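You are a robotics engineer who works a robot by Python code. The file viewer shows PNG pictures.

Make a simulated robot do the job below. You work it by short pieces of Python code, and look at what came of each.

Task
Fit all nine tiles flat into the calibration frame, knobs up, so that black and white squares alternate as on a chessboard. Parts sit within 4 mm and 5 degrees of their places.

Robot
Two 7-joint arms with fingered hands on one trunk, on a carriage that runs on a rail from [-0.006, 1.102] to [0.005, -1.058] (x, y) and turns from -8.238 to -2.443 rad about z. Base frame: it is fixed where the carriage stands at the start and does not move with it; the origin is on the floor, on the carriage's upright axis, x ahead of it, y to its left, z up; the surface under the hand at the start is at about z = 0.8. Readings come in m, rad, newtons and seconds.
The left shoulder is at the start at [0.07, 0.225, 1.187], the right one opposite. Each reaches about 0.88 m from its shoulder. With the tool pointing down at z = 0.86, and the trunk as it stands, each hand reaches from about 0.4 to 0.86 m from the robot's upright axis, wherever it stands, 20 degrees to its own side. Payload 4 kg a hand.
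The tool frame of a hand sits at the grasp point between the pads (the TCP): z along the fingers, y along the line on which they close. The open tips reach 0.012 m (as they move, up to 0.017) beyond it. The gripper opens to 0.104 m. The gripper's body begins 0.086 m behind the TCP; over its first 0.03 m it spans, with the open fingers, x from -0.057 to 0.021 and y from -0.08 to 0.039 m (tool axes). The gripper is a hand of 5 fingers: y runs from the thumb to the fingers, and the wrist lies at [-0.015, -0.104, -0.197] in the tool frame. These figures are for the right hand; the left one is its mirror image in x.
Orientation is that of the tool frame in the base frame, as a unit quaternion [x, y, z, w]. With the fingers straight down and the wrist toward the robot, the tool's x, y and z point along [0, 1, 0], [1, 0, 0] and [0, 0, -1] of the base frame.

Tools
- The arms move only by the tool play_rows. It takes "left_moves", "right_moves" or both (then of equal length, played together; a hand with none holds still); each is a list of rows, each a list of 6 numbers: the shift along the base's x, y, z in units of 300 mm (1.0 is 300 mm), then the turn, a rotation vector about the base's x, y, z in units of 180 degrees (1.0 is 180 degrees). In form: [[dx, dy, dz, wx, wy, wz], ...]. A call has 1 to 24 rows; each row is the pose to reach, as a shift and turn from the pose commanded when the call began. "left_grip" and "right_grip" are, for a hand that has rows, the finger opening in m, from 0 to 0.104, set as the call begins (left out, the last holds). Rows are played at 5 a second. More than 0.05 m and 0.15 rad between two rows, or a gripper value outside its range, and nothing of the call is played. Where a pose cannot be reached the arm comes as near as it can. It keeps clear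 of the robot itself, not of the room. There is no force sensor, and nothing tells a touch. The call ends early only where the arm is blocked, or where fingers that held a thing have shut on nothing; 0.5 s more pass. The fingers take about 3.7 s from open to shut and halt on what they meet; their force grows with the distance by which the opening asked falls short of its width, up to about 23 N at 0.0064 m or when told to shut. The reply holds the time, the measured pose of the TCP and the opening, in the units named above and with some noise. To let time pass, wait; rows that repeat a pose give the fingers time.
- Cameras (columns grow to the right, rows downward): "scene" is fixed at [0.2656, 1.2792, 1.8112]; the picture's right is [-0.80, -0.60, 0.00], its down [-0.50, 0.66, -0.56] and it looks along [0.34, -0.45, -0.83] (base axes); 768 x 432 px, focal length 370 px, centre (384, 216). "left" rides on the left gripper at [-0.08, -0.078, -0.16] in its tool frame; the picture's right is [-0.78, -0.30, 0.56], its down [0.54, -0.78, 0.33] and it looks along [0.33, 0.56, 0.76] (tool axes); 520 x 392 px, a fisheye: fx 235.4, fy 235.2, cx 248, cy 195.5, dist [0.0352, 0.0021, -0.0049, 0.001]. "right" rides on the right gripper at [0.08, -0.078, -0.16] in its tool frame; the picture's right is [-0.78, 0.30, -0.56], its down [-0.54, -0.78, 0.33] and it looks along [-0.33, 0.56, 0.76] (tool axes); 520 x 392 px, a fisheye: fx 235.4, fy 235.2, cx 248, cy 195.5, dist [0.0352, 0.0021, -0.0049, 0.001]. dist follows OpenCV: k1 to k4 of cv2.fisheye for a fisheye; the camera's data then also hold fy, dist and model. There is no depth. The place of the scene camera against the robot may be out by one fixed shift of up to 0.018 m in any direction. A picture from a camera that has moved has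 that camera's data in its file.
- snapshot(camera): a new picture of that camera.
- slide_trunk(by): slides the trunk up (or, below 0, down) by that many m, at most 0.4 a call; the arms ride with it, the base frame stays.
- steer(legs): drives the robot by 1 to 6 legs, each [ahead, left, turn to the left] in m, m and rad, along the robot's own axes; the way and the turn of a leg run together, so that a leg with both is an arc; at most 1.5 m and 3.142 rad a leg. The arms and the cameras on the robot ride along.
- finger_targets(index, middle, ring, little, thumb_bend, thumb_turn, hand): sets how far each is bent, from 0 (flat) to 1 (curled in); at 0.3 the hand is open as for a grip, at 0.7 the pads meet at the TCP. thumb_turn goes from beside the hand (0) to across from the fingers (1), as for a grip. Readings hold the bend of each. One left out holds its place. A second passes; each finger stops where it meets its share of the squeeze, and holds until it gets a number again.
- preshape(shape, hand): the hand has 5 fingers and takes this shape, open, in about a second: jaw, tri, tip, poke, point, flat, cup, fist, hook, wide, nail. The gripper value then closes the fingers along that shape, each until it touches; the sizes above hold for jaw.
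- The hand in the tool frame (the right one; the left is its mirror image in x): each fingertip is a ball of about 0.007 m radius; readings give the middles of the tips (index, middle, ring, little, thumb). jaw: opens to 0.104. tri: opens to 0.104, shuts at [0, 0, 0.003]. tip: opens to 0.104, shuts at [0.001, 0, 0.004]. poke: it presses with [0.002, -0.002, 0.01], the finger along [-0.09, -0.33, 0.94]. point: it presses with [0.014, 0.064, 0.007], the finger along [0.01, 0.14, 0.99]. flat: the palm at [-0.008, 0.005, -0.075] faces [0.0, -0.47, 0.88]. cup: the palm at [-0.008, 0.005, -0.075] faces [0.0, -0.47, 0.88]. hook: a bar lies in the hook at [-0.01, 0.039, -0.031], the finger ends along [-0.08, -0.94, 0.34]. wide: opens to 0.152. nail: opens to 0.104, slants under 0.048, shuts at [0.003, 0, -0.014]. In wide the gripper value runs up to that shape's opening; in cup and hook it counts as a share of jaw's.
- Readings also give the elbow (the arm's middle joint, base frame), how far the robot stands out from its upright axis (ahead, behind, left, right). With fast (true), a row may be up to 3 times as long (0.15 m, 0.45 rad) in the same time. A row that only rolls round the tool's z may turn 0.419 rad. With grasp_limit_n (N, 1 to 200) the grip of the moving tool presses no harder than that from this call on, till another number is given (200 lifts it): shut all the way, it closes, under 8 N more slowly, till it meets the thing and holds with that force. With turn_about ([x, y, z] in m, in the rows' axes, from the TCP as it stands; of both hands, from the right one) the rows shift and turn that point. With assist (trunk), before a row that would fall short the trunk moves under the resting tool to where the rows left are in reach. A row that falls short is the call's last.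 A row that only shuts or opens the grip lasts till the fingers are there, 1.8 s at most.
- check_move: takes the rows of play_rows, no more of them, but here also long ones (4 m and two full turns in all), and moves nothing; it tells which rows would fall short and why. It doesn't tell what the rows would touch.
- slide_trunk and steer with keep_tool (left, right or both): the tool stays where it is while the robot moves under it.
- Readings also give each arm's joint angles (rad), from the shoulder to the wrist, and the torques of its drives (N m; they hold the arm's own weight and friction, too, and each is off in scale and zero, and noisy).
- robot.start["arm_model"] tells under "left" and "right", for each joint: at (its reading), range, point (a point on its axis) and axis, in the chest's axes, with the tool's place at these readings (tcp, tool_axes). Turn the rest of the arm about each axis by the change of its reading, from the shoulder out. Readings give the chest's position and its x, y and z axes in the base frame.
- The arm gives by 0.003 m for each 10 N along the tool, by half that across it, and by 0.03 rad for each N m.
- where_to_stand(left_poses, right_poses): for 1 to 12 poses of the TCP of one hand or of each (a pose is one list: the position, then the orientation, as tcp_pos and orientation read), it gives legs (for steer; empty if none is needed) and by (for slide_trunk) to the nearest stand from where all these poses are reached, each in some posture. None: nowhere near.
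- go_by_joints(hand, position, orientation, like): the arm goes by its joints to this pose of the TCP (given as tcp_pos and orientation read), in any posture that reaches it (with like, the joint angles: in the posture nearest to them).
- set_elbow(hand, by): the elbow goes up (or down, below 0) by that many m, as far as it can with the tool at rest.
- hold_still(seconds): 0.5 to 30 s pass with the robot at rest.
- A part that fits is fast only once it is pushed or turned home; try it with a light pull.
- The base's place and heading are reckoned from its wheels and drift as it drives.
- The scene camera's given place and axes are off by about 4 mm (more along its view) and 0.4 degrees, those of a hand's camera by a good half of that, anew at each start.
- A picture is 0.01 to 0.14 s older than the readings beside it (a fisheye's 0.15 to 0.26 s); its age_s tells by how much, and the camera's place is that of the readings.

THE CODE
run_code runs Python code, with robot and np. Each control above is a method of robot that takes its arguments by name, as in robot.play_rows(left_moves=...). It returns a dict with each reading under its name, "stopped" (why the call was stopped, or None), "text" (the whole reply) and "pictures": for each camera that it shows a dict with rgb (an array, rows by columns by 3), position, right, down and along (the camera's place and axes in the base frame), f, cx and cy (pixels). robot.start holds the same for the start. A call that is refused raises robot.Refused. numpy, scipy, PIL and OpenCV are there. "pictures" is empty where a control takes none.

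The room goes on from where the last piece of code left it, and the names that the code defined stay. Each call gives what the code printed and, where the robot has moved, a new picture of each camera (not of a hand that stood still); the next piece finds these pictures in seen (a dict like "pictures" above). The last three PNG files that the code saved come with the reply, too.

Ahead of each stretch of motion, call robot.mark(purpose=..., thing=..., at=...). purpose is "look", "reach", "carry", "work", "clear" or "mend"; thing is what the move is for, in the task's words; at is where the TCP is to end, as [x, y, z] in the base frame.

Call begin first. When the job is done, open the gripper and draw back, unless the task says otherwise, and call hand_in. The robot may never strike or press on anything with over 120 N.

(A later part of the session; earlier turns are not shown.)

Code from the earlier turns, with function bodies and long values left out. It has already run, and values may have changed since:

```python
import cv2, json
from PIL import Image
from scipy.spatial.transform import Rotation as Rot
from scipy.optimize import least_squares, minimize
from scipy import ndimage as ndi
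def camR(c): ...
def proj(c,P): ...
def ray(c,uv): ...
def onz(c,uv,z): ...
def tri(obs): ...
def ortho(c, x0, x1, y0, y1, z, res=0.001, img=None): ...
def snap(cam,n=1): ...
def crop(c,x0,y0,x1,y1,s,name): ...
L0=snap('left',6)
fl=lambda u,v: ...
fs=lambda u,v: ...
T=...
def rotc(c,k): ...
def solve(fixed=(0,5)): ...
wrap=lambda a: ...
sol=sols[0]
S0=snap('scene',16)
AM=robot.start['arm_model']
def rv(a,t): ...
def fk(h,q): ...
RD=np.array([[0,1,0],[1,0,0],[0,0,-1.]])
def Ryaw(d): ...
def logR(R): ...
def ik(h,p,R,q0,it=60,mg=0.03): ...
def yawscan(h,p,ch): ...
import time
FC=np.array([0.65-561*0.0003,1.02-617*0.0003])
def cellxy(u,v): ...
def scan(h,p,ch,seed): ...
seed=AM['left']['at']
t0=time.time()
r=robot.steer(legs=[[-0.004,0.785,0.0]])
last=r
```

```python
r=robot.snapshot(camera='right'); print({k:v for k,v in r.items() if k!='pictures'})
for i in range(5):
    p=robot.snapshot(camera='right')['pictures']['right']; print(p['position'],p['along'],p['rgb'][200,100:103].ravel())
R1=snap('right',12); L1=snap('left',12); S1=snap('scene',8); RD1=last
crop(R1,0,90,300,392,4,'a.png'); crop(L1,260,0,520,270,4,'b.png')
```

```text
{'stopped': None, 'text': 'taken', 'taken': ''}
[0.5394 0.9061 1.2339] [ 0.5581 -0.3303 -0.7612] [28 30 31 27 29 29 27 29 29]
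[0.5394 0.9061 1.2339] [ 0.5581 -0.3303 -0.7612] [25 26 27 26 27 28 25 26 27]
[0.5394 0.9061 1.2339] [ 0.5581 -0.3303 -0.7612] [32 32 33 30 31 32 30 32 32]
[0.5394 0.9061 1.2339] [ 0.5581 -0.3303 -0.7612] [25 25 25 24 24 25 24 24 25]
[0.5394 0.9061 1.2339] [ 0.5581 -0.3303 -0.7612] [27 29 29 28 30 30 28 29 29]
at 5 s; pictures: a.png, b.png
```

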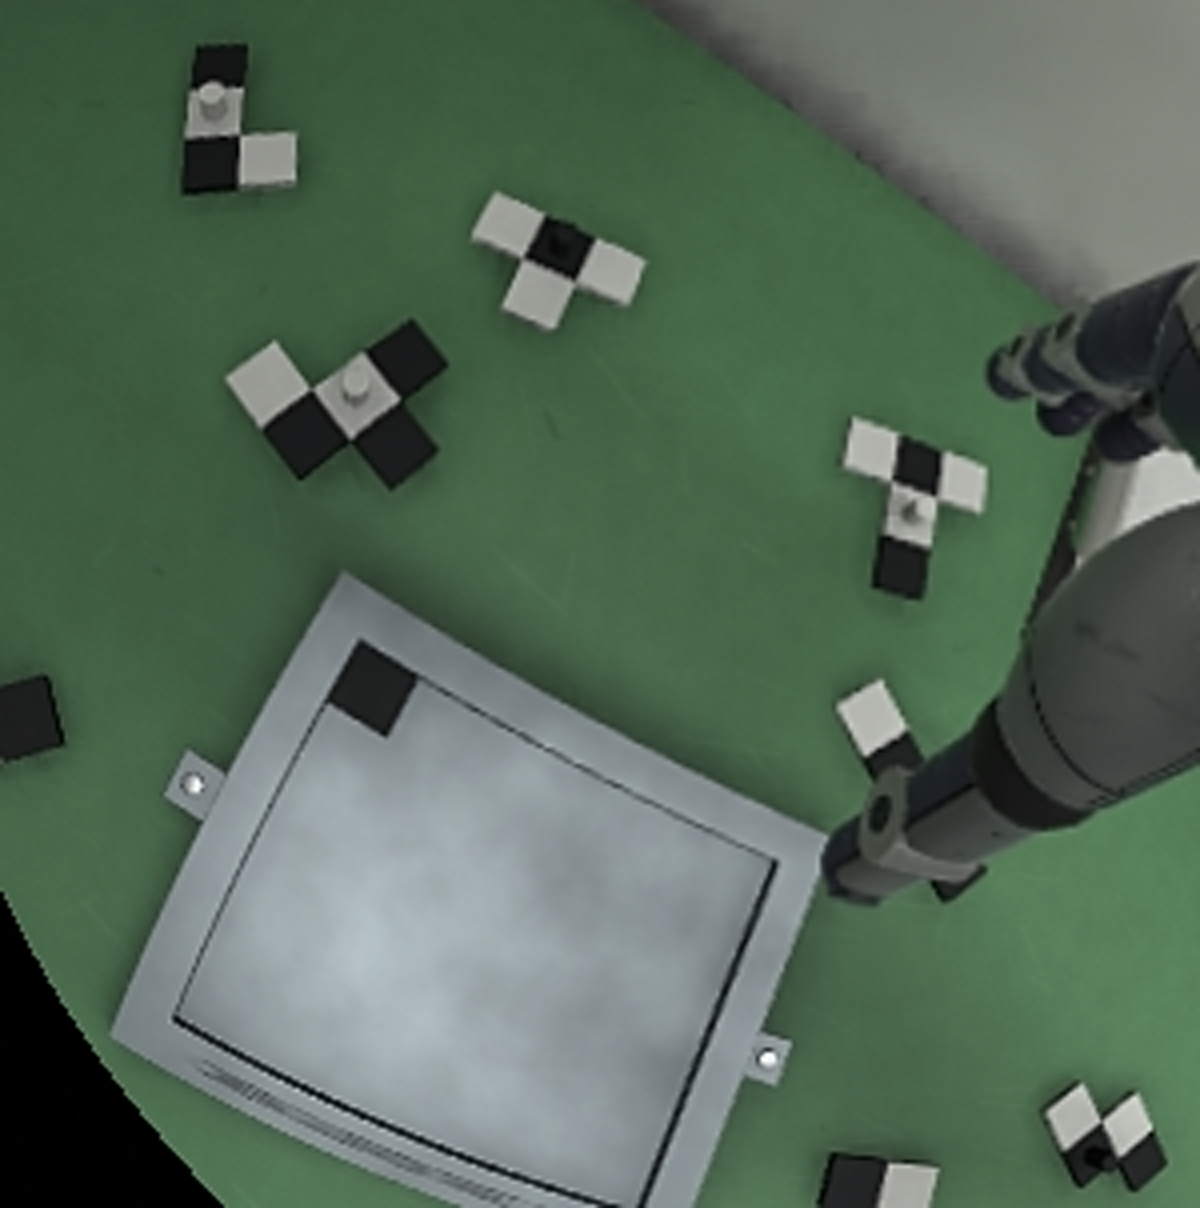

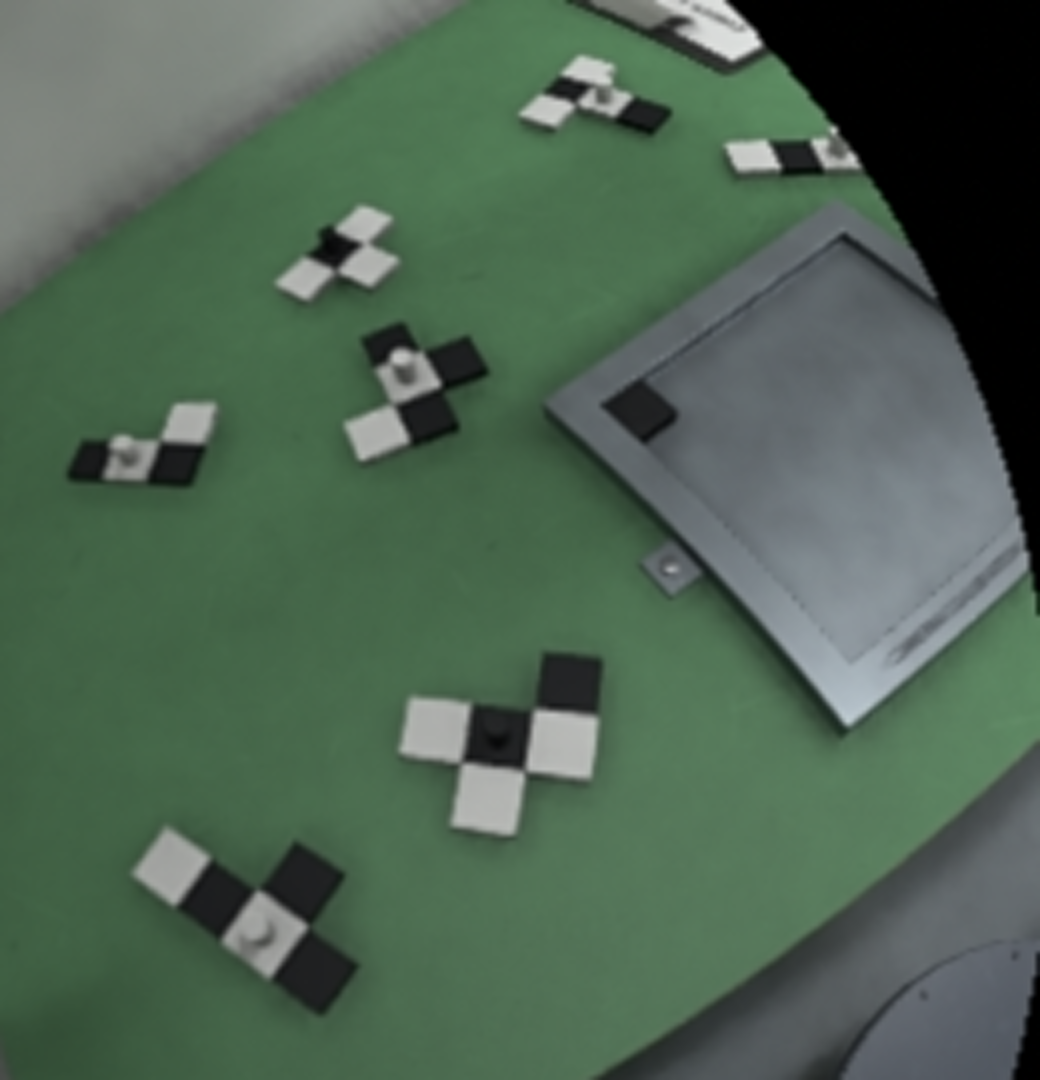

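```python
SN=['P','s','th','Wu','Wv','rim','dep','fu','fv']
SH=np.array([0.03,0.0005,0.006,0.1066,0.0916,0.022,0.006,0.0755,0.0605]); SH0=SH.copy()
SHs=np.array([0.001,0.0006,0.002,0.003,0.003,0.002,0.002,0.003,0.003])
KR,KH=0.007,0.017
def lin(**k):
    v=np.zeros(len(SN))
    for a,b in k.items(): v[SN.index(a)]=b
    return v
def Rz(d): return rv([0,0,1],np.radians(d))
def expR(w):
    t=np.linalg.norm(w); return np.eye(3) if t<1e-12 else rv(np.array(w)/t,t)
def yawof(R): return np.degrees(np.arctan2(R[1,0]-R[0,1],R[0,0]+R[1,1]))
def model_edges(n,cl,bg='green',f=235):
    # cl: camera in local frame. -> (MA,MB,normal,pol,kind) pol=+1: brighter along the normal; 0: dark ridge
    E=[];Z=lin()
    def wpx(mid,nr,h):
        d=cl-mid;D=np.linalg.norm(d);return f*h*(d@nr)/D/D
    if n=='frame':
        for ax,sg in((0,1),(0,-1),(1,1),(1,-1)):
            nr=np.zeros(3);nr[ax]=sg;W=['Wu','Wv'][ax];O=['Wv','Wu'][ax]
            def mk(off,z,a,b):
                A=[None,None,z];B=[None,None,z];A[ax]=B[ax]=sg*off;A[1-ax]=a;B[1-ax]=b;return np.array(A),np.array(B)
            N=[6,7][ax]
            for i in range(N):
                a=lin(P=i-N/2);b=lin(P=i+1-N/2)
                A,B=mk(lin(**{W:1,'rim':1}),Z,a,b);w=wpx((A+B)@SH/2,nr,0.009)
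                if w<0 or w>2.5: E.append((A,B,nr,-1,'out',None))
                if (ax==0 and sg==-1 and i==5) or (ax==1 and sg==1 and i==0): continue
                cell=((6 if sg>0 else 0,i) if ax==0 else (i,5 if sg>0 else 0))
                A,B=mk(lin(**{W:1}),Z,a,b);w=wpx((A+B)@SH/2,-nr,SH[6])
                if w>3.0:
                    E.append((A,B,nr,1,'wtop',cell)); E.append((*mk(lin(**{W:1}),lin(dep=-1),a,b),nr,-1,'wbot',cell))
                elif w>0.4: E.append((*mk(lin(**{W:1}),lin(dep=-.5),a,b),nr,0,'wmid',cell))
        for nr,A,B in(([1,0,0],[lin(fu=-1),lin(P=2)],[lin(fu=-1),lin(P=3)]),([0,-1,0],[lin(P=-3.5),lin(fv=1)],[lin(P=-2.5),lin(fv=1)])):
            nr=np.array(nr,float);w=wpx(np.array(A+[Z])@SH,nr,SH[6]);z=Z if w<0 else lin(dep=-1)
            E.append((np.array(A+[z]),np.array(B+[z]),nr,1,'fix',(1,5) if nr[0] else (0,4)))
        E.append((np.array([lin(Wu=-1),lin(P=2),Z]),np.array([lin(Wu=-1),lin(P=3),Z]),np.array([-1.,0,0]),1,'fixw',None))
        E.append((np.array([lin(P=-3.5),lin(Wv=1),Z]),np.array([lin(P=-2.5),lin(Wv=1),Z]),np.array([0,1.,0]),1,'fixw',None))
        return E
    t=T[n];cs=set(t['c'])
    for (u,v) in t['c']:
        wh=(u+v+t['w'])%2
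        for du,dv in((1,0),(0,1),(-1,0),(0,-1)):
            nr=np.array([du,dv,0.]);inner=(u+du,v+dv) in cs
            if inner and du+dv<0: continue
            s=0 if inner else -1
            mk=lambda z:[np.array([lin(P=u+du/2+e*dv/2,s=s*du),lin(P=v+dv/2+e*du/2,s=s*dv),z]) for e in(-1,1)]
            A,B=mk(Z);pol=-1 if wh else 1;nb=(u+du,v+dv)
            if inner: E.append((A,B,nr,pol,'in',None));continue
            w=wpx((A+B)@SH/2,nr,SH[2])
            if w<0: E.append((A,B,nr,pol,'top',nb))
            elif not wh: E.append((*mk(lin(th=-1)),nr,pol,'bot',nb))
            elif w>2.8: E.append((A,B,nr,pol,'wside',nb))
    return E
def lum(c): return c['rgbf']@np.array([.3,.5,.2],np.float32)
def validmask(c):
    H,W=c['rgb'].shape[:2];m=np.ones((H,W),np.uint8)
    if c.get('model')=='fisheye':
        yy,xx=np.mgrid[:H,:W];m[np.hypot(xx-c['cx'],yy-c['cy'])>268]=0
    m[:3]=0;m[-3:]=0;m[:,:3]=0;m[:,-3:]=0
    for pl in c.get('polys',[]): cv2.fillPoly(m,[np.array(pl,np.int32)],0)
    return m
def knobmask(c,poses,m,dil=2):
    k=np.zeros_like(m);an=np.linspace(0,2*np.pi,16,endpoint=False)
    pts=np.array([[KR*np.cos(a),KR*np.sin(a),z] for a in an for z in(0,KH)])
    for n,(R,t) in poses.items():
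        if n=='frame':continue
        uv=proj(c,pts@R.T+t)
        if abs(uv).max()<3000: cv2.fillConvexPoly(k,cv2.convexHull(np.round(uv).astype(np.int32)),1)
    k=cv2.dilate(k,cv2.getStructuringElement(cv2.MORPH_ELLIPSE,(2*dil+1,2*dil+1)));return m*(1-k)
def extract(c,n,pose,m,rng=3,keep=None,step=2.5,ming=4):
    R,t=pose;G=lum(c);cl=R.T@(np.array(c['position'])-t);out=[]
    ss=np.arange(-rng-2.5,rng+2.51,0.25)
    if 'spl' not in c: c['spl']=ndi.spline_filter(G,3)
    for A,B,nr,pol,kind,nb in model_edges(n,cl,f=c['f']):
        if keep and not keep(kind,nb,pol): continue
        a=R@(A@SH)+t;b=R@(B@SH)+t;L=np.linalg.norm(proj(c,a)-proj(c,b))
        if L<5 or L>200: continue
        mg=min(.45,max(0.13,3.2/L)) if kind not in('out',) else 0.1
        fr=np.linspace(mg,1-mg,max(2,int(L*(1-2*mg)/(step*(2 if n=='frame' else 1)))+1))
        X=a+(b-a)*fr[:,None];p=proj(c,X);tg=proj(c,X+(b-a)*.01)-p;tg/=np.linalg.norm(tg,axis=1,keepdims=True)
        nn=np.stack([-tg[:,1],tg[:,0]],1);nn*=np.sign(((proj(c,X+R@nr*1e-3)-p)*nn).sum(1))[:,None]
        for pi,ti,ni in zip(p,tg,nn):
            ok=True
            for d in(-2,0,2):
                x,y=np.round(pi+d*ni).astype(int)
                if not(0<=x<m.shape[1] and 0<=y<m.shape[0] and m[y,x]): ok=False
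            if not ok: continue
            q=pi+ss[:,None,None]*ni+np.array([-1,0,1.])[None,:,None]*ti
            pr=ndi.map_coordinates(c['spl'],[q[...,1],q[...,0]],order=3,prefilter=False,mode='nearest').mean(1)
            if pol: g=ndi.gaussian_filter1d(pr,2,order=1)*4*pol
            else: g=ndi.gaussian_filter1d(pr,4,order=2)*16
            w=np.where(abs(ss)<=rng)[0];i=w[np.argmax(g[w])]
            if i in(w[0],w[-1]) or g[i]<ming: continue
            lo=hi=i
            while lo>0 and g[lo-1]>.4*g[i]: lo-=1
            while hi<len(g)-1 and g[hi+1]>.4*g[i]: hi+=1
            ww=g[lo:hi+1]-.4*g[i];d=(ww*ss[lo:hi+1]).sum()/ww.sum()
            out.append((A,B,nr,pol,pi+d*ni,kind,g[i],ni))
    if not out: return None
    uv=np.array([o[4] for o in out]);Rc=camR(c);d=ray(c,uv)@Rc.T
    d2=ray(c,uv+np.array([o[7] for o in out]))@Rc.T
    return dict(A=np.array([o[0] for o in out]),B=np.array([o[1] for o in out]),nr=np.array([o[2] for o in out]),pol=np.array([o[3] for o in out]),uv=uv,d=d,sc=1/np.linalg.norm(d2-d,axis=1),kind=np.array([o[5] for o in out]),g=np.array([o[6] for o in out]))
def eres(M,Rc,pc,R,t,sh,bias):
    Ro=Rc@R;to=Rc@(t-pc);a=(M['A']@sh)@Ro.T+to;b=(M['B']@sh)@Ro.T+to
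    N=np.cross(a,b);N/=np.linalg.norm(N,axis=1,keepdims=True);N*=np.sign((N*(M['nr']@Ro.T)).sum(1))[:,None]
    return (N*M['d']).sum(1)*M['sc']+bias*M['pol']
def cc(c,x):
    Rc=camR(c);o=dict(c);o['position']=np.array(c['position'])+Rc.T@x[:3];R2=expR(x[3:6]).T@Rc
    o['right'],o['down'],o['along']=R2;return o
def draw(c,poses,Ms=(),box=None,s=4,name='a.png'):
    H,W=c['rgb'].shape[:2];x0,y0,x1,y1=box or (0,0,W,H)
    im=cv2.resize(c['rgb'][y0:y1,x0:x1],None,fx=s,fy=s,interpolation=cv2.INTER_CUBIC)
    im=(255*(im/255.)**0.75).astype(np.uint8)
    f=lambda uv:np.round(((np.clip(uv,-2000,2000)-[x0,y0]+.5)*s-.5)*16).astype(np.int32)
    for n,(R,t) in (poses.items() if isinstance(poses,dict) else poses):
        for A,B,nr,pol,kind,nb in model_edges(n,R.T@(np.array(c['position'])-t),f=c['f']):
            X=np.linspace(A@SH,B@SH,5)@R.T+t;cv2.polylines(im,[f(proj(c,X))],False,(255,60,60),1,cv2.LINE_AA,4)
    for M in Ms:
        if M is not None:
            for p in f(M['uv']): cv2.circle(im,tuple(int(k) for k in p),24,(0,255,255),-1,cv2.LINE_AA,4)
    Image.fromarray(im).save(name)
PO={n:(Rz(t['a']-90),np.r_[t['p0'][:2],0.81]) for n,t in T.items()}; PO['frame']=(Rz(-90),np.r_[FC,0.81])
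# coarse start for the hand views, from hand-picked points
def pt(n,u,v): R,t=PO[n]; return R@np.array([u*.03,v*.03,0])+t
gR=lambda u,v:[(u+.5)/4-.5,90+(v+.5)/4-.5]; gL=lambda u,v:[260+(u+.5)/4-.5,(v+.5)/4-.5]
cr=[(pt('L',.5,.5),gR(241,135)),(pt('T4',.5,-.5),gR(577,281)),(pt('T5',-.5,.5),gR(893,482)),(pt('Fw',-.5,-.5),gR(312,391)),(pt('S',-.5,.5),gR(1101,1125)),(pt('frame',-4.28,3.78),gR(345,570)),(pt('frame',-4.28,-3.78),gR(110,1035))]
cl_=[(pt('L',.5,.5),gL(161,441)),(pt('Y',.5,.5),gL(263,890)),(pt('Fb',.5,.5),gL(534,710)),(pt('Fw',-.5,-.5),gL(393,404)),(pt('frame',-4.28,3.78),gL(544,402)),(pt('frame',-4.28,-3.78),gL(845,728)),(pt('frame',4.28,3.78),gL(835,199))]
X0={}
for nm,c,L in(('R1',R1,cr),('L1',L1,cl_)):
    P=np.array([a for a,b in L]);U=np.array([b for a,b in L]);print((proj(c,P)-U).round(1))
    o=least_squares(lambda x:np.r_[(proj(cc(c,x),P)-U).ravel(),x[3:]/.01],np.zeros(6),x_scale=.01);print(o.x.round(4),o.fun.round(1));X0[nm]=o.x
R1['polys']=[[(243,180),(262,162),(305,148),(345,168),(420,228),(520,240),(520,392),(360,392),(348,335),(315,290),(305,272),(255,303),(225,318),(205,318),(202,300),(214,283),(240,270),(255,235),(272,212),(255,203)]]
L1['polys']=[[(0,235),(65,228),(150,150),(185,143),(225,158),(250,178),(235,198),(195,212),(215,222),(248,266),(280,285),(295,315),(275,322),(235,302),(180,282),(135,340),(125,392),(0,392)]]
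c=cc(R1,X0['R1']);m=knobmask(c,PO,validmask(c));Ms=[extract(c,n,PO[n],m) for n in PO];draw(c,PO,Ms,(0,90,300,392))
c=S0;m=knobmask(c,PO,validmask(c),1);Ms=[extract(c,n,PO[n],m,2) for n in PO];draw(c,PO,Ms,(240,170,520,420),name='b.png')
```

```text
[[ 1.5 -0.5]
 [ 3.9  1.3]
 [ 5.   2.3]
 [ 2.7  1. ]
 [ 4.4  2.7]
 [ 3.9  3.1]
 [ 2.8  5.3]]
[ 0.0127  0.005  -0.0055  0.0015 -0.002   0.0044] [-0.5 -0.3 -0.1  0.2 -0.   0.3 -0.1 -0.6 -0.1  0.2  0.6  0.2  0.2 -0.1
  0.2 -0.2  0.4]
[[ 2.3 -0. ]
 [ 0.9  1. ]
 [ 2.6  1.5]
 [ 3.   0.3]
 [ 3.   1.7]
 [ 3.5  2.7]
 [ 3.6  2. ]]
[ 0.0018  0.0007 -0.0051  0.0006  0.0003  0.0109] [ 0.2 -0.  -0.6 -0.4 -0.  -0.2  0.2 -0.3 -0.1  0.6  0.5  0.1 -0.1  0.2
  0.1  0.   1.1]
at 5 s; pictures: a.png, b.png
```

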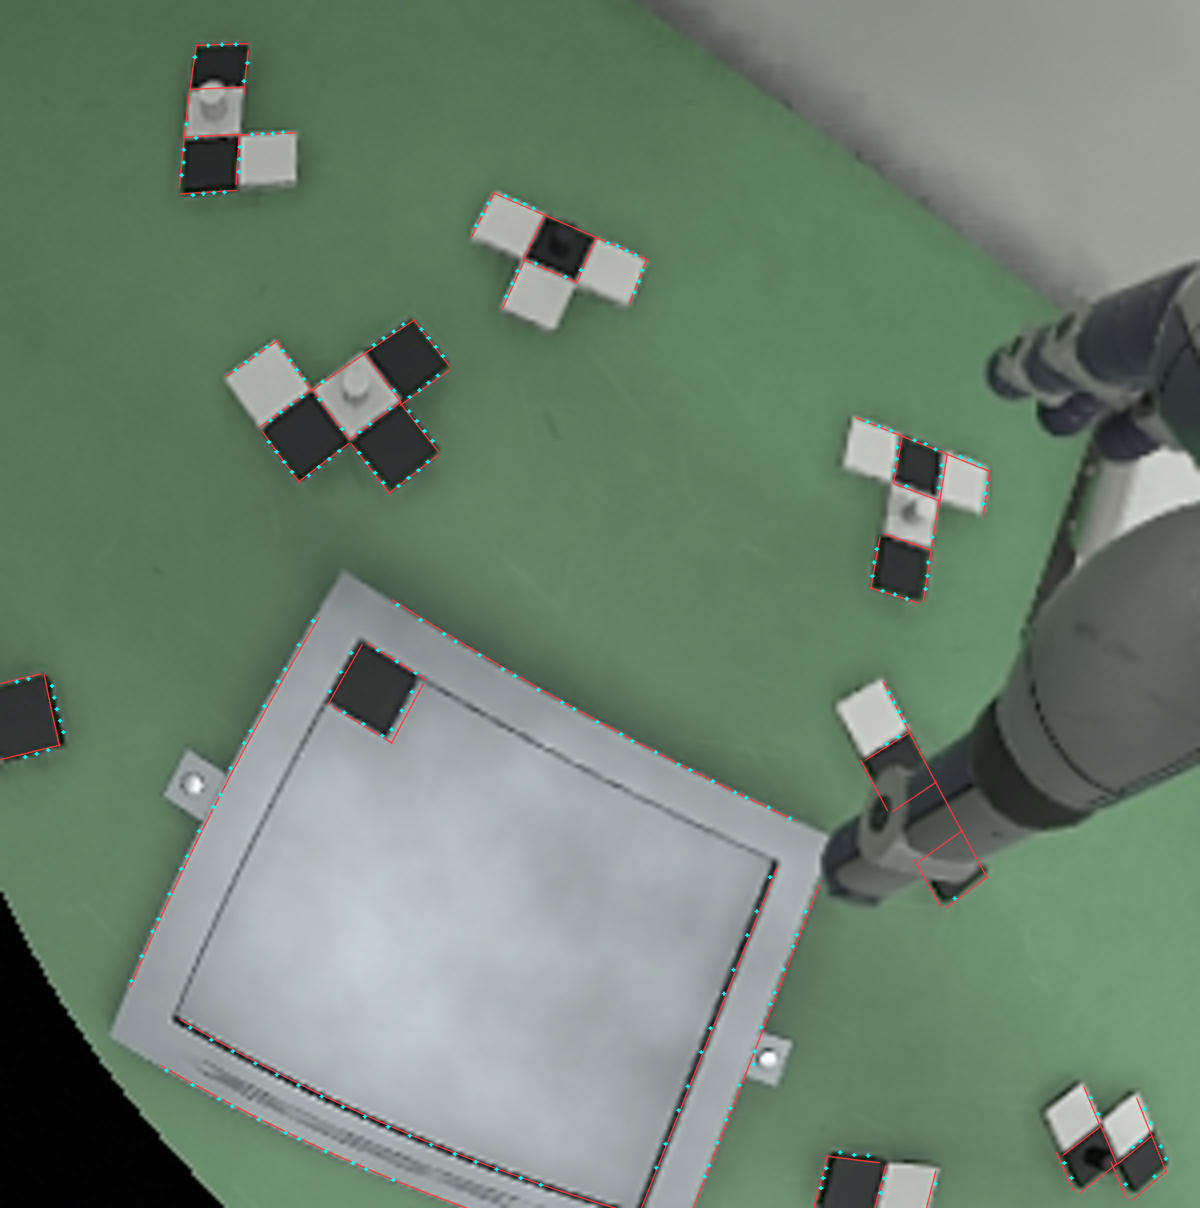

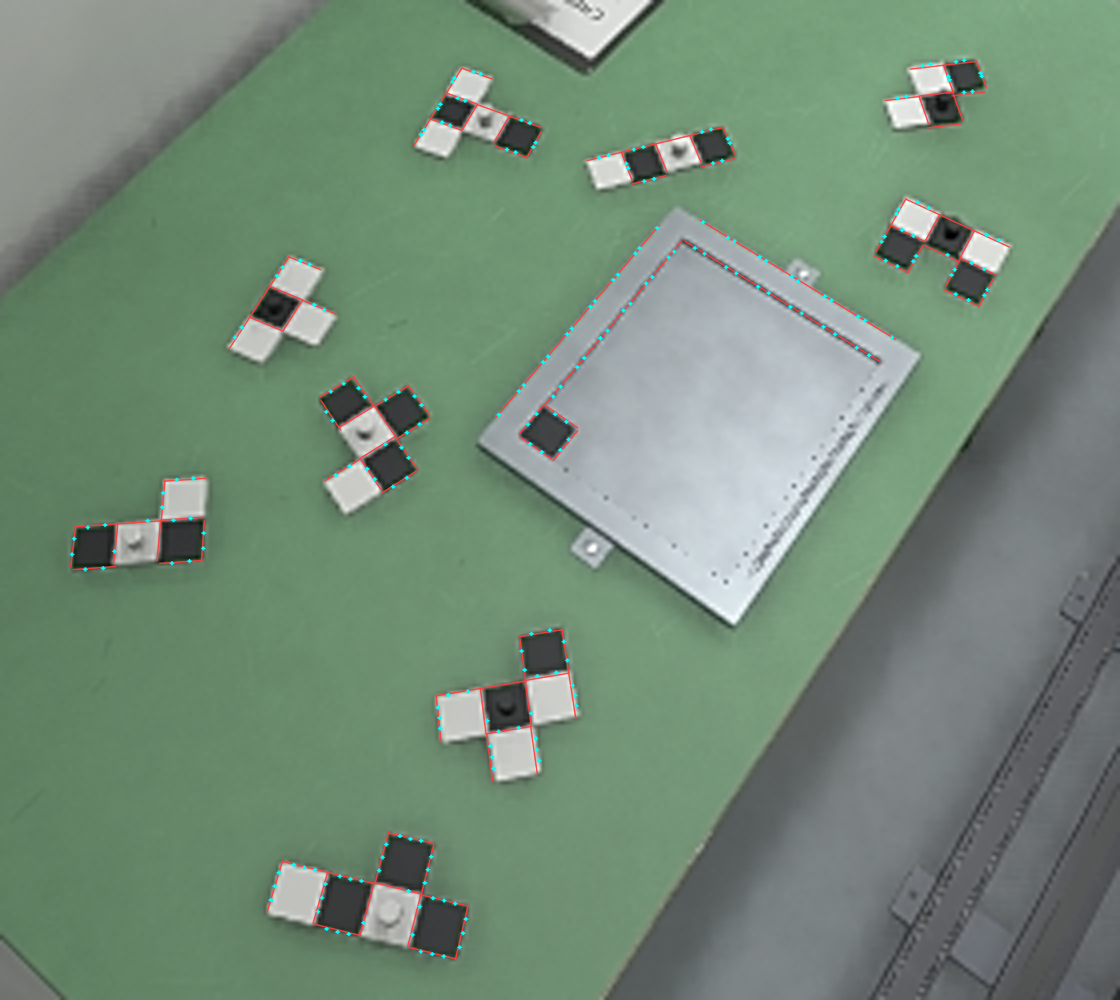

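```python
X={};PR={};VW={}
def addp(k,x,mu=None,sg=None):
    X[k]=np.array(x,float);PR[k]=(np.array(x if mu is None else mu,float),np.array(sg,float)*np.ones(len(x)))
addp('sh',SH,SH0,SHs);addp('z',[0.808,0.003],sg=[0.01,0.003])
for h in('left','right'): addp('he'+h,np.zeros(6),sg=[.0018,.0018,.003,.004,.004,.004])
addp('hescene',np.zeros(6),sg=[.02]*3+[.015]*3)
for h in('left','right','scene'): addp('b'+h,[0],sg=.2)
for n in PO: addp(n,[*PO[n][1][:2],np.radians(yawof(PO[n][0]))],sg=[.05,.05,.3])
def opose(k,X_=None):
    X_=X_ or X;x=X_[k];z=X_['z'][0]
    if k=='frame': z+=X_['z'][1]
    elif '@' in k: z+=X_['z'][1]-X_['sh'][6]+X_['sh'][2]
    return rv([0,0,1],x[2]),np.array([x[0],x[1],z])
def vcam(v,X_=None):
    X_=X_ or X;V=VW[v];return cc(V['c'],X_['he'+V['cam']]+X_['v'+v])
VS=[.0006]*3+[.0012]*3
def addview(v,c,cam,Ms):
    VW[v]=dict(c=c,cam=cam,M={k:M for k,M in Ms.items() if M is not None},Rc=camR(c),p=np.array(c['position']));addp('v'+v,np.zeros(6),sg=VS if cam!='scene' else [1e-5]*6)
def fres(v,k,X_):
    V=VW[v];x=X_['he'+V['cam']]+X_['v'+v];R,t=opose(k,X_)
    return eres(V['M'][k],expR(x[3:]).T@V['Rc'],V['p']+V['Rc'].T@x[:3],R,t,X_['sh'],X_['b'+V['cam']][0])
def ba(it=6,sig=0.35,free=None,views=None,pr=True):
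    global SH,COV,IX
    ks=list(free or X);IX={};N=0
    for k in ks: IX[k]=np.arange(N,N+len(X[k]));N+=len(X[k])
    for i in range(it):
        H=np.zeros((N,N));g=np.zeros(N);st={}
        for k in ks: w=1/PR[k][1]**2;H[IX[k],IX[k]]+=w;g[IX[k]]+=w*(X[k]-PR[k][0])
        for v in (views or VW):
            V=VW[v]
            for k in V['M']:
                r=fres(v,k,X);J=[];ix=[];st.setdefault(v,[]).append(r)
                for b in('sh','z','he'+V['cam'],'v'+v,'b'+V['cam'],k):
                    if b not in IX: continue
                    for j in range(len(X[b])):
                        X[b][j]+=1e-6;J.append((fres(v,k,X)-r)/1e-6);X[b][j]-=1e-6;ix.append(IX[b][j])
                if not ix: continue
                J=np.array(J).T;s0=max(0.35,1.5*np.median(abs(r)));w=1/(1+(r/s0)**2)/sig**2
                H[np.ix_(ix,ix)]+=J.T@(J*w[:,None]);g[ix]+=J.T@(w*r)
        D=1/np.sqrt(np.diag(H));COV=D[:,None]*np.linalg.inv(D[:,None]*H*D)*D;dx=-COV@g
        for k in ks: X[k]+=dx[IX[k]]
    SH=X['sh'].copy()
    if pr: print({v:(len(np.concatenate(r)),round(1.48*np.median(abs(np.concatenate(r))),2)) for v,r in st.items()})
def show(*ks):
    for k in ks: print(k,(X[k]*1e3).round(2),'+-',(np.sqrt(np.diag(COV))[IX[k]]*1e3).round(2) if k in IX else '')
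np.set_printoptions(suppress=True,linewidth=170)
for v,c,cam,c0 in(('S0',S0,'scene',S0),('R1',R1,'right',cc(R1,X0['R1'])),('L1',L1,'left',cc(L1,X0['L1']))):
    m=knobmask(c0,PO,validmask(c0),1);addview(v,c,cam,{n:extract(c0,n,PO[n],m,2.5) for n in PO})
ba(8)
def reex(v,rng=2):
    V=VW[v];c=vcam(v);P={k:opose(k) for k in V.get('objs',V['M'])};m=knobmask(c,P,validmask(c),1)
    V['M']={k:M for k in P for M in [extract(c,k.split('@')[0],P[k],m,rng)] if M is not None}
for i in range(2):
    for v in VW: reex(v)
    ba(5)
show(*X)
c=vcam('L1');draw(c,{n:opose(n) for n in PO},VW['L1']['M'].values(),(260,0,520,270))
```

```text
{'S0': (235, np.float64(0.07)), 'R1': (286, np.float64(0.08)), 'L1': (215, np.float64(0.08))}
{'S0': (237, np.float64(0.07)), 'R1': (308, np.float64(0.08)), 'L1': (218, np.float64(0.08))}
{'S0': (237, np.float64(0.07)), 'R1': (308, np.float64(0.08)), 'L1': (218, np.float64(0.08))}
sh [ 29.77   0.35   6.52 104.67  89.94  20.85   7.64  74.89  60.26] +- [0.22 0.08 0.34 0.73 0.63 0.22 0.78 0.6  0.52]
z [809.3    5.53] +- [3.69 0.53]
heleft [ 1.02  1.38  4.62 -1.88 -0.81  2.9 ] +- [1.5  1.64 2.01 2.25 1.98 2.33]
heright [ 1.89 -0.72 -3.81  3.58 -0.58  2.44] +- [1.64 1.47 2.18 2.39 2.23 2.47]
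hescene [-2.86  2.87 11.52 -3.55 -6.23 -3.95] +- [2.88 3.04 4.49 2.53 2.79 2.57]
bleft [155.35] +- [28.32]
bright [53.04] +- [29.41]
bscene [116.24] +- [27.27]
L [  737.71  1173.05 -2412.52] +- [3.08 1.92 6.2 ]
T4 [  789.58   980.1  -1364.77] +- [3.37 1.84 7.48]
T5 [  772.39   747.02 -1321.28] +- [3.36 2.82 6.18]
Fw [  665.53  1015.34 -1861.37] +- [2.61 1.63 4.39]
I [  627.75   675.59 -2183.73] +- [2.62 3.16 9.25]
Y [  442.1   1243.14 -1129.63] +- [1.84 1.99 3.95]
Fb [  463.28  1104.57 -2303.12] +- [1.79 1.52 4.75]
U [  411.63   611.14 -1462.55] +- [ 2.09  3.51 10.13]
S [  479.37   504.41 -2319.29] +- [ 2.35  4.32 10.96]
frame [  485.86   847.44 -1563.91] +- [1.94 2.08 2.96]
vS0 [-0.  0.  0. -0. -0. -0.] +- [0.01 0.01 0.01 0.01 0.01 0.01]
vR1 [ 0.21 -0.08 -0.15  0.32 -0.05  0.22] +- [0.59 0.59 0.59 1.16 1.16 1.17]
vL1 [ 0.11  0.15  0.18 -0.17 -0.07  0.26] +- [0.59 0.59 0.59 1.16 1.16 1.16]
at 5 s; pictures: a.png
```

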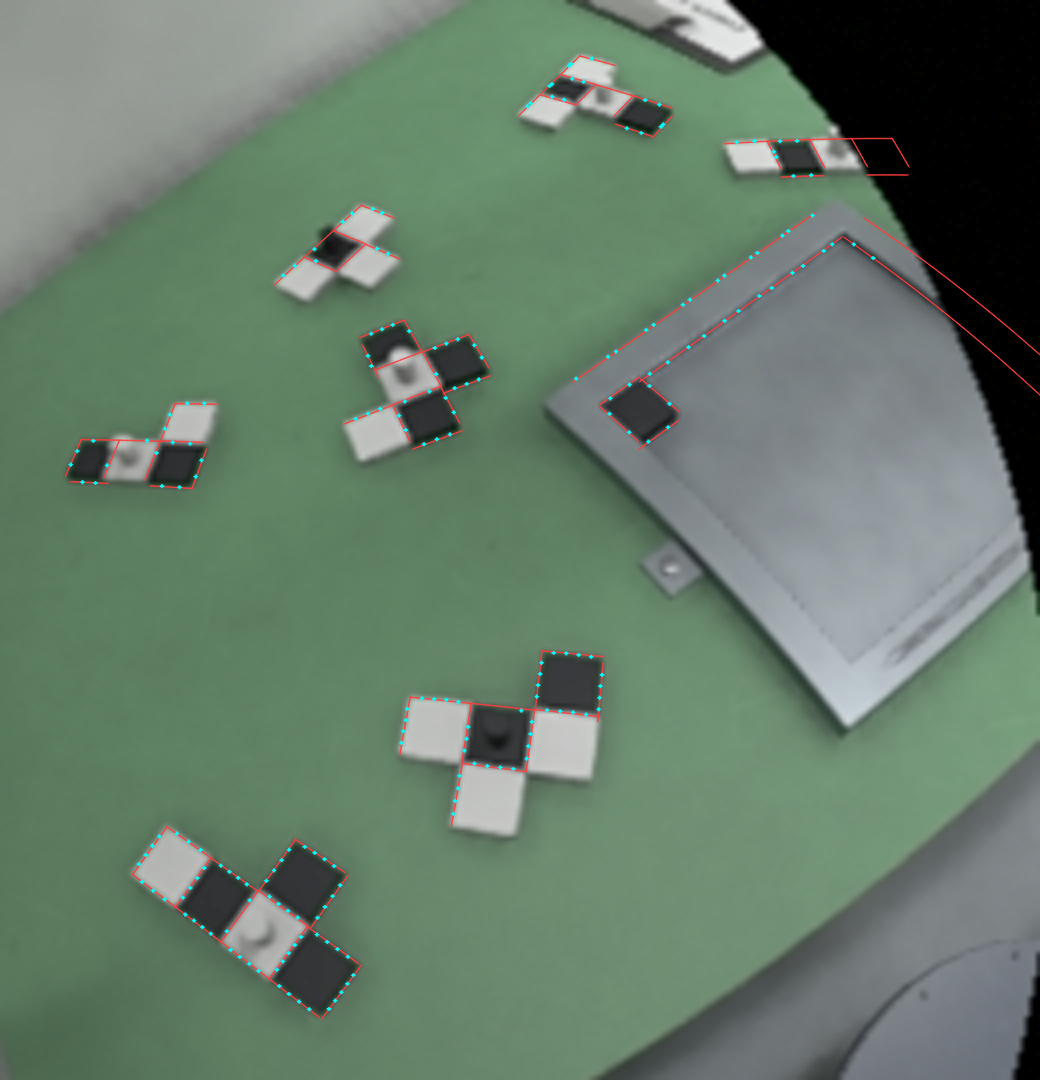

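```python
PR['sh'][1][0]=0.0002; ba(4,sig=0.25); show('sh','z')
CH=np.array([-0.0036,0.7869,1.187]);CR=Rz(np.degrees(0.008))
CMD={'left':(np.array([0.3856,1.2555,1.0703]),Ryaw(0.48)),'right':(np.array([0.619,0.8265,1.0748]),Ryaw(0.48))}
def toyaw(R): return yawof(R@RD.T)
def rowsof(h,poses):
    p0,R0=CMD[h];return [[*((p-p0)/0.3),*(Rot.from_matrix(R@R0.T).as_rotvec()/np.pi)] for p,R in poses]
def goal(n):
    R,t=opose('frame');k,(u,v),_=sol[n];g=t+R@np.array([(u-3)*SH[0],(v-2.5)*SH[0],SH[2]-SH[6]]);return R@Rz(90*k),g
def turn(n): return wrap(yawof(goal(n)[0])-yawof(opose(n)[0]))
print({n:round(turn(n),1) for n in T})
def seq(plan):
    W=[]
    for n,y in plan:
        a=opose(n)[1];b=goal(n)[1];y0=y-turn(n)
        W+=[(a+[0,0,.06],y0),(a+[0,0,.016],y0),(a+[0,0,.06],y0),(b+[0,0,.06],y),(b+[0,0,.016],y),(b+[0,0,.06],y)]
    return W
def simseq(h,W,q,y=None):
    p=CMD[h][0];y=toyaw(CMD[h][1]) if y is None else y
    for i,(p1,y1) in enumerate(W):
        em=0;mm=9
        for f in np.linspace(0,1,12)[1:]:
            q,e,mg,ps=ik(h,CR.T@(p+(p1-p)*f-CH),CR.T@Ryaw(y+(y1-y)*f),q,14);em=max(em,e);mm=min(mm,mg)
        p,y=p1,y1
        if i%3!=2: print(p.round(3),round(y),q.round(2),round(em,4),round(mm,2),(CR@ps[3]+CH).round(2))
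planR=[('I',-35),('T5',150),('U',120),('S',70)]
W=seq(planR); simseq('right',W,last['right_joint angles'])
print(robot.check_move(right_moves=[list(map(float,r)) for r in rowsof('right',[(p,Ryaw(y)) for p,y in W])])['text'])
```

```text
{'S0': (237, np.float64(0.07)), 'R1': (308, np.float64(0.08)), 'L1': (218, np.float64(0.08))}
sh [ 29.88   0.35   6.56 105.04  90.27  20.89   7.84  75.16  60.48] +- [0.15 0.06 0.25 0.53 0.46 0.16 0.59 0.43 0.38]
z [807.66   5.59] +- [2.87 0.39]
{'L': np.float64(-131.4), 'T4': np.float64(-101.4), 'T5': np.float64(166.1), 'Fw': np.float64(17.0), 'I': np.float64(-54.5), 'Y': np.float64(-24.9), 'Fb': np.float64(42.3), 'U': np.float64(84.2), 'S': np.float64(43.3)}
[0.629 0.674 0.868] 19 [ 1.48  0.64 -1.81  1.61 -2.19  0.82 -2.21] 0.0 0.63 [0.35 0.38 1.16]
[0.629 0.674 0.824] 19 [ 1.39  0.61 -1.8   1.55 -2.27  0.77 -2.18] 0.0 0.59 [0.35 0.39 1.13]
[0.472 0.757 0.872] -35 [ 1.7   0.18 -2.07  1.92 -2.06  1.57 -0.68] 0.0 0.44 [0.4  0.52 1.22]
[0.472 0.757 0.828] -35 [ 1.6   0.15 -2.11  1.87 -2.15  1.54 -0.66] 0.0 0.45 [0.41 0.53 1.19]
[0.774 0.746 0.868] -16 [ 1.44 -0.04 -1.82  0.57 -2.04  0.98 -2.  ] 0.0 0.36 [0.4  0.6  1.14]
[0.774 0.746 0.824] -16 [ 1.35 -0.11 -1.82  0.4  -2.05  0.9  -2.04] 0.0 0.29 [0.39 0.62 1.11]
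[0.442 0.787 0.872] 150 [ 1.06  0.1  -1.09  1.21 -1.55  1.78 -2.97] 0.5212 0.03 [0.37 0.55 1.03]
[0.442 0.787 0.828] 150 [ 1.03  0.1  -1.17  1.15 -1.55  1.68 -2.97] 0.5458 0.03 [0.36 0.55 1.02]
[0.412 0.61  0.868] 36 [ 1.26  1.2  -1.7   2.34 -2.4   0.84 -2.36] 0.4657 0.03 [0.2  0.25 1.14]
[0.412 0.61  0.824] 36 [ 0.96  1.16 -1.51  2.27 -2.52  0.82 -2.39] 0.0 0.18 [0.2  0.26 1.1 ]
[0.561 0.877 0.872] 120 [ 1.33 -0.31 -1.09  0.18 -1.5   1.49 -2.97] 0.5603 0.03 [0.38 0.68 1.12]
[0.561 0.877 0.828] 120 [ 1.26 -0.29 -1.08  0.19 -1.52  1.43 -2.97] 0.5804 0.03 [0.38 0.68 1.1 ]
[0.48  0.503 0.868] 27 [ 1.35  1.33 -1.73  2.09 -2.12  0.68 -2.62] 0.4276 0.03 [0.17 0.24 1.16]
[0.48  0.503 0.824] 27 [ 1.15  1.29 -1.63  2.02 -2.24  0.62 -2.58] 0.0 0.38 [0.17 0.24 1.14]
[0.411 0.906 0.872] 70 [ 1.56  0.25 -1.92  1.89 -2.13  0.69 -2.42] 0.0 0.34 [0.4  0.5  1.18]
[0.411 0.906 0.828] 70 [ 1.48  0.22 -1.98  1.84 -2.24  0.64 -2.39] 0.0 0.58 [0.4  0.51 1.15]
right hand would fall short: row 10, 11, 12, 13, 16, 17, 18, 19 (row 10: joint 7 at its end (1 is at the shoulder); short by 0.198 m and 1.745 rad; another posture of the arm reaches the last pose; with assist the robot looks for a place from which the rows are in reach)
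right fingertips at the last pose, as now bent (base frame): [[0.426, 0.963, 0.869], [0.442, 0.958, 0.868], [0.458, 0.952, 0.872], [0.472, 0.945, 0.891], [0.392, 0.85, 0.87]]
at 5 s; pictures: scene
```

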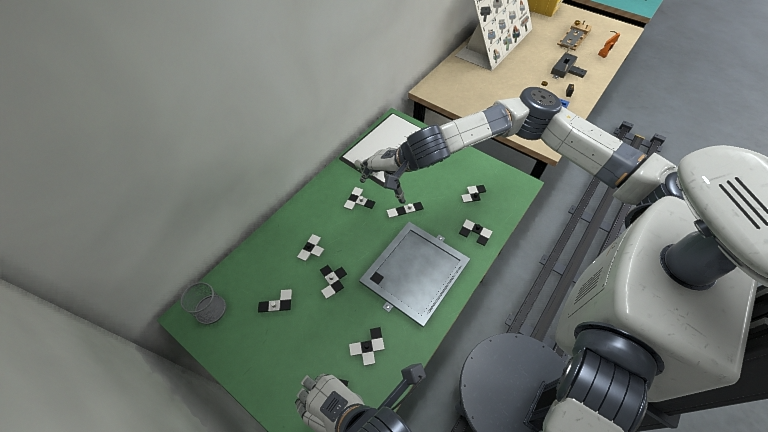

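```python
q0=np.array(last['right_joint angles']);qf=q0.copy();qf[4]+=np.pi;qf[5]*=-1;qf[6]+=np.pi
simseq('right',W,qf)
pI=opose('I')[1];ph=np.r_[pI[:2],0.93]
q1,e,mg,ps=ik('right',CR.T@(ph-CH),CR.T@Ryaw(19),[1.48,.64,-1.7,1.61,.95,-.82,.93]);print(q1.round(2),e,mg)
for f in np.linspace(0,1,11):
    P,R,ps,ax=fk('right',q0+(q1-q0)*f);print((CR@P+CH).round(3),R[:,2].round(2),(CR@ps[3]+CH).round(2),(CR@ps[5]+CH).round(2))
```

```text
[0.629 0.674 0.868] 19 [ 1.19  0.64 -1.39  1.61  0.85 -1.02  0.74] 0.0 0.55 [0.33 0.38 1.08]
[0.629 0.674 0.824] 19 [ 0.99  0.59 -1.22  1.55  0.73 -1.02  0.65] 0.0 0.91 [0.32 0.39 1.03]
[0.472 0.757 0.872] -35 [ 1.42  0.28 -1.79  1.92  0.86 -1.82  2.29] 0.0 0.19 [0.4  0.49 1.13]
[0.472 0.757 0.828] -35 [ 1.34  0.26 -1.84  1.87  0.78 -1.77  2.3 ] 0.0 0.23 [0.39 0.49 1.11]
[0.774 0.746 0.868] -16 [ 1.32 -0.03 -1.39  0.57  0.73 -1.08  1.06] 0.0 0.31 [0.4  0.6  1.11]
[0.774 0.746 0.824] -16 [ 1.24 -0.11 -1.26  0.4   0.59 -0.99  1.  ] 0.0 0.29 [0.39 0.62 1.08]
[0.442 0.787 0.872] 150 [ 1.2   0.33 -1.39  1.45  1.87 -1.55 -1.53] 0.0 0.46 [0.38 0.47 1.07]
[0.442 0.787 0.828] 150 [ 1.16  0.32 -1.46  1.39  1.84 -1.49 -1.6 ] 0.0 0.48 [0.37 0.48 1.06]
[0.412 0.61  0.868] 36 [ 0.73  1.17 -1.11  2.34  0.78 -0.99  0.59] 0.0 0.18 [0.18 0.26 1.08]
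[0.412 0.61  0.824] 36 [ 0.58  1.12 -1.07  2.27  0.67 -0.93  0.57] 0.0 0.18 [0.17 0.27 1.05]
[0.561 0.877 0.872] 120 [ 1.22  0.02 -1.24  0.87  1.72 -1.41 -1.35] 0.0 0.25 [0.39 0.58 1.08]
[0.561 0.877 0.828] 120 [ 1.16 -0.02 -1.24  0.78  1.69 -1.38 -1.43] 0.0 0.39 [0.38 0.59 1.06]
[0.48  0.503 0.868] 27 [ 0.72  1.3  -1.01  2.08  1.02 -0.83  0.39] 0.0 0.43 [0.15 0.24 1.11]
[0.48  0.503 0.824] 27 [ 0.59  1.24 -0.97  2.02  0.93 -0.76  0.39] 0.0 0.43 [0.15 0.25 1.09]
[0.411 0.906 0.872] 70 [ 1.01  0.28 -1.35  1.89  0.88 -1.16  0.3 ] 0.0 0.34 [0.35 0.49 1.01]
[0.411 0.906 0.828] 70 [ 0.94  0.28 -1.39  1.84  0.82 -1.08  0.27] 0.0 0.62 [0.34 0.49 0.99]
[ 1.29  0.66 -1.36  1.66  0.94 -1.12  0.73] 2.0845323250615204e-15 0.8525221020146105
[0.62  0.826 1.074] [-0. -0. -1.] [0.4  0.52 1.21] [0.52 0.81 1.27]
[0.579 0.891 1.065] [-0.23  0.44 -0.87] [0.4 0.5 1.2] [0.52 0.79 1.26]
[0.546 0.941 1.097] [-0.37  0.79 -0.48] [0.4  0.48 1.19] [0.53 0.77 1.24]
[0.541 0.964 1.152] [-0.29  0.96  0.01] [0.4  0.47 1.18] [0.53 0.75 1.23]
[0.571 0.957 1.206] [0.03 0.9  0.43] [0.39 0.46 1.17] [0.54 0.74 1.21]
[0.626 0.921 1.233] [0.46 0.68 0.57] [0.38 0.44 1.16] [0.54 0.72 1.2 ]
[0.685 0.867 1.218] [0.84 0.37 0.39] [0.38 0.43 1.15] [0.54 0.7  1.19]
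[0.727 0.806 1.163] [ 0.99  0.1  -0.03] [0.37 0.41 1.14] [0.54 0.68 1.17]
[0.733 0.75  1.082] [ 0.85 -0.06 -0.52] [0.36 0.4  1.13] [0.54 0.66 1.16]
[0.698 0.706 0.997] [ 0.48 -0.09 -0.87] [0.35 0.38 1.12] [0.54 0.64 1.14]
[0.629 0.674 0.93 ] [-0. -0. -1.] [0.34 0.37 1.11] [0.53 0.63 1.13]
at 5 s; pictures: none, as the robot has not moved
```

```python
fl_=lambda a:[float(x) for x in a]
robot.mark(purpose='reach',thing='straight tile',at=fl_(pI+[0,0,.016]))
r=robot.preshape(shape='tri',hand='right');print(r['right_fingertips'],r['right_bend'])
try:
    r=robot.go_by_joints(hand='right',position=fl_(ph),orientation=fl_(Rot.from_matrix(Ryaw(19)).as_quat()),like=fl_(q1))
    CMD['right']=(ph.copy(),Ryaw(19));print(r['text']);last=r
except robot.Refused as e: print(e)
```

```text
[[0.0083, 0.0581, 0.003], [-0.0088, 0.0593, 0.0039], [-0.0235, -0.0077, -0.0505], [-0.0365, -0.0089, -0.0567], [0.0002, -0.06, 0.002]] [0.31, 0.3, 0.93, 0.93, 0.3, 0.97]
time_s: 10.1
left_tcp_pos: [0.385, 1.2557, 1.0706]
left_orientation: [0.704, 0.71, 0.0, 0.0]
left_width: 0.1037
left_shape: jaw
left_bend: [0.3, 0.3, 0.3, 0.3, 0.3, 0.97]
left_fingertips: [[-0.0059, 0.0584, 0.0028], [0.0109, 0.059, 0.004], [0.0276, 0.0602, -0.0003], [0.043, 0.0577, -0.0189], [0.0002, -0.0596, 0.0026]]
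left_joint angles: [-0.155, 1.112, 0.81, 2.161, 1.285, -1.707, 0.236]
left_joint torques: [5.74, 14.34, 5.01, 1.08, -0.45, 0.75, -0.01]
left_elbow: [0.0523, 1.3201, 1.0489]
right_tcp_pos: [0.6297, 0.6737, 0.9299]
right_orientation: [0.581, 0.814, -0.001, -0.002]
right_width: 0.102
right_shape: tri
right_bend: [0.31, 0.3, 0.95, 0.96, 0.3, 0.97]
right_fingertips: [[0.0083, 0.0581, 0.003], [-0.0088, 0.0593, 0.0039], [-0.0245, -0.007, -0.0543], [-0.0359, -0.0095, -0.061], [0.0002, -0.06, 0.002]]
right_joint angles: [1.274, 0.656, -1.335, 1.658, 0.935, -1.131, 0.721]
right_joint torques: [19.42, 0.27, 10.17, 2.44, -0.37, 0.61, -0.02]
right_elbow: [0.3409, 0.3729, 1.1109]
trunk travel left (down, up): [-0.682, 0.258]
robot x, y, heading: [-0.0036, 0.787, 0.007]
stands out: [0.71, 0.228, 0.605, 2.065]
chest position: [-0.0042, 0.7864, 1.1869]
chest axes: [[1.0, 0.0091, 0.0], [-0.0091, 1.0, 0.0], [0.0, 0.0, 1.0]]
at 10 s; pictures: scene, right
```

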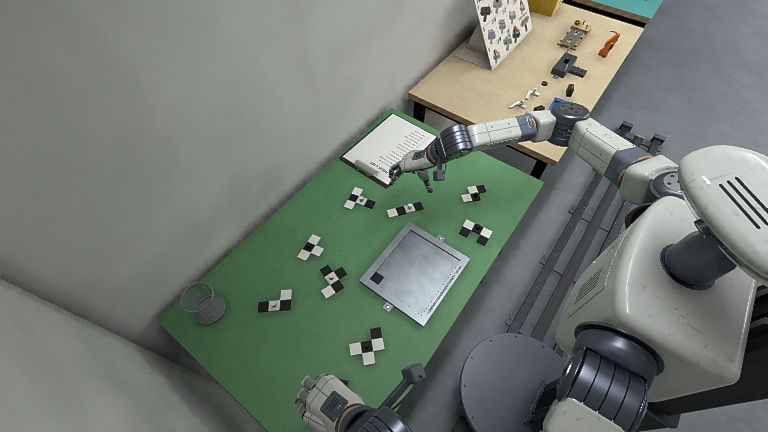

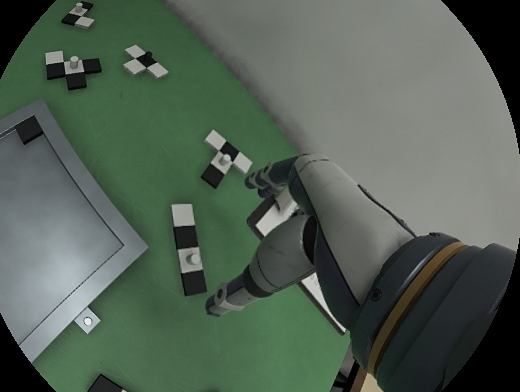

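```python
HP={'right':R1['polys'],'left':L1['polys']}
ON=set(T);PL={}
def look(v,h,n=8,objs=None,rng=4,polys=None,pr=False):
    c=snap(h,n);c['polys']=polys or HP.get(h,[]);c['rd']=last;c['cmd']=CMD.get(h);addview(v,c,h,{});VW[v]['objs']=objs or (list(ON)+['frame']+list(PL.values()))
    reex(v,rng);ba(3,sig=.25,pr=False);reex(v);ba(3,sig=.25,pr=pr);return vcam(v)
c=look('R2','right',pr=True);show('sh','z','heright','heleft','I','frame','vR1','vR2')
def drawk(c,pose,name,s=12,w=40,extra=None):
    R,t=pose;u,v=np.round(proj(c,t+[0,0,.005])).astype(int);x0,y0=max(u-w,0),max(v-w,0)
    im=cv2.resize(c['rgb'][y0:y0+2*w,x0:x0+2*w],None,fx=s,fy=s,interpolation=cv2.INTER_CUBIC);im=(255*(im/255.)**0.75).astype(np.uint8)
    an=np.linspace(0,2*np.pi,40)
    for z in(0,KH):
        uv=proj(c,np.stack([KR*np.cos(an),KR*np.sin(an),z+0*an],1)@R.T+t)
        for p in np.round((uv-[x0,y0]+.5)*s-.5).astype(int): cv2.circle(im,(int(p[0]),int(p[1])),1,(255,0,0),-1)
    if name: Image.fromarray(im).save(name)
    return im
draw(c,{k:opose(k) for k in VW['R2']['objs']},VW['R2']['M'].values(),(0,0,300,392),3)
Image.fromarray(np.hstack([drawk(c,opose(n),None,14,16) for n in('I','T5','Fw')])).save('b.png')
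```

```text
{'S0': (237, np.float64(0.08)), 'R1': (308, np.float64(0.1)), 'L1': (218, np.float64(0.09)), 'R2': (329, np.float64(0.1))}
sh [ 29.96   0.36   6.48 105.27  90.31  21.05   7.51  75.43  60.4 ] +- [0.09 0.04 0.15 0.3  0.26 0.1  0.36 0.29 0.23]
z [806.76   5.88] +- [2.07 0.23]
heright [ 2.01 -0.93 -2.85  7.13  5.84  0.08] +- [1.35 1.3  1.84 1.62 1.42 1.95]
heleft [ 0.85  0.82  4.99 -1.74  0.14  3.4 ] +- [1.44 1.45 1.95 1.91 1.63 2.03]
I [  629.66   672.11 -2187.8 ] +- [1.58 1.51 2.89]
frame [  487.1    845.15 -1564.93] +- [1.48 1.31 2.4 ]
vR1 [ 0.72 -0.   -0.47 -3.15 -2.76  2.28] +- [0.49 0.54 0.49 0.93 0.95 0.87]
vR2 [-0.5  -0.1   0.36  3.79  3.28 -2.27] +- [0.49 0.55 0.5  0.93 0.95 0.87]
at 10 s; pictures: a.png, b.png
```

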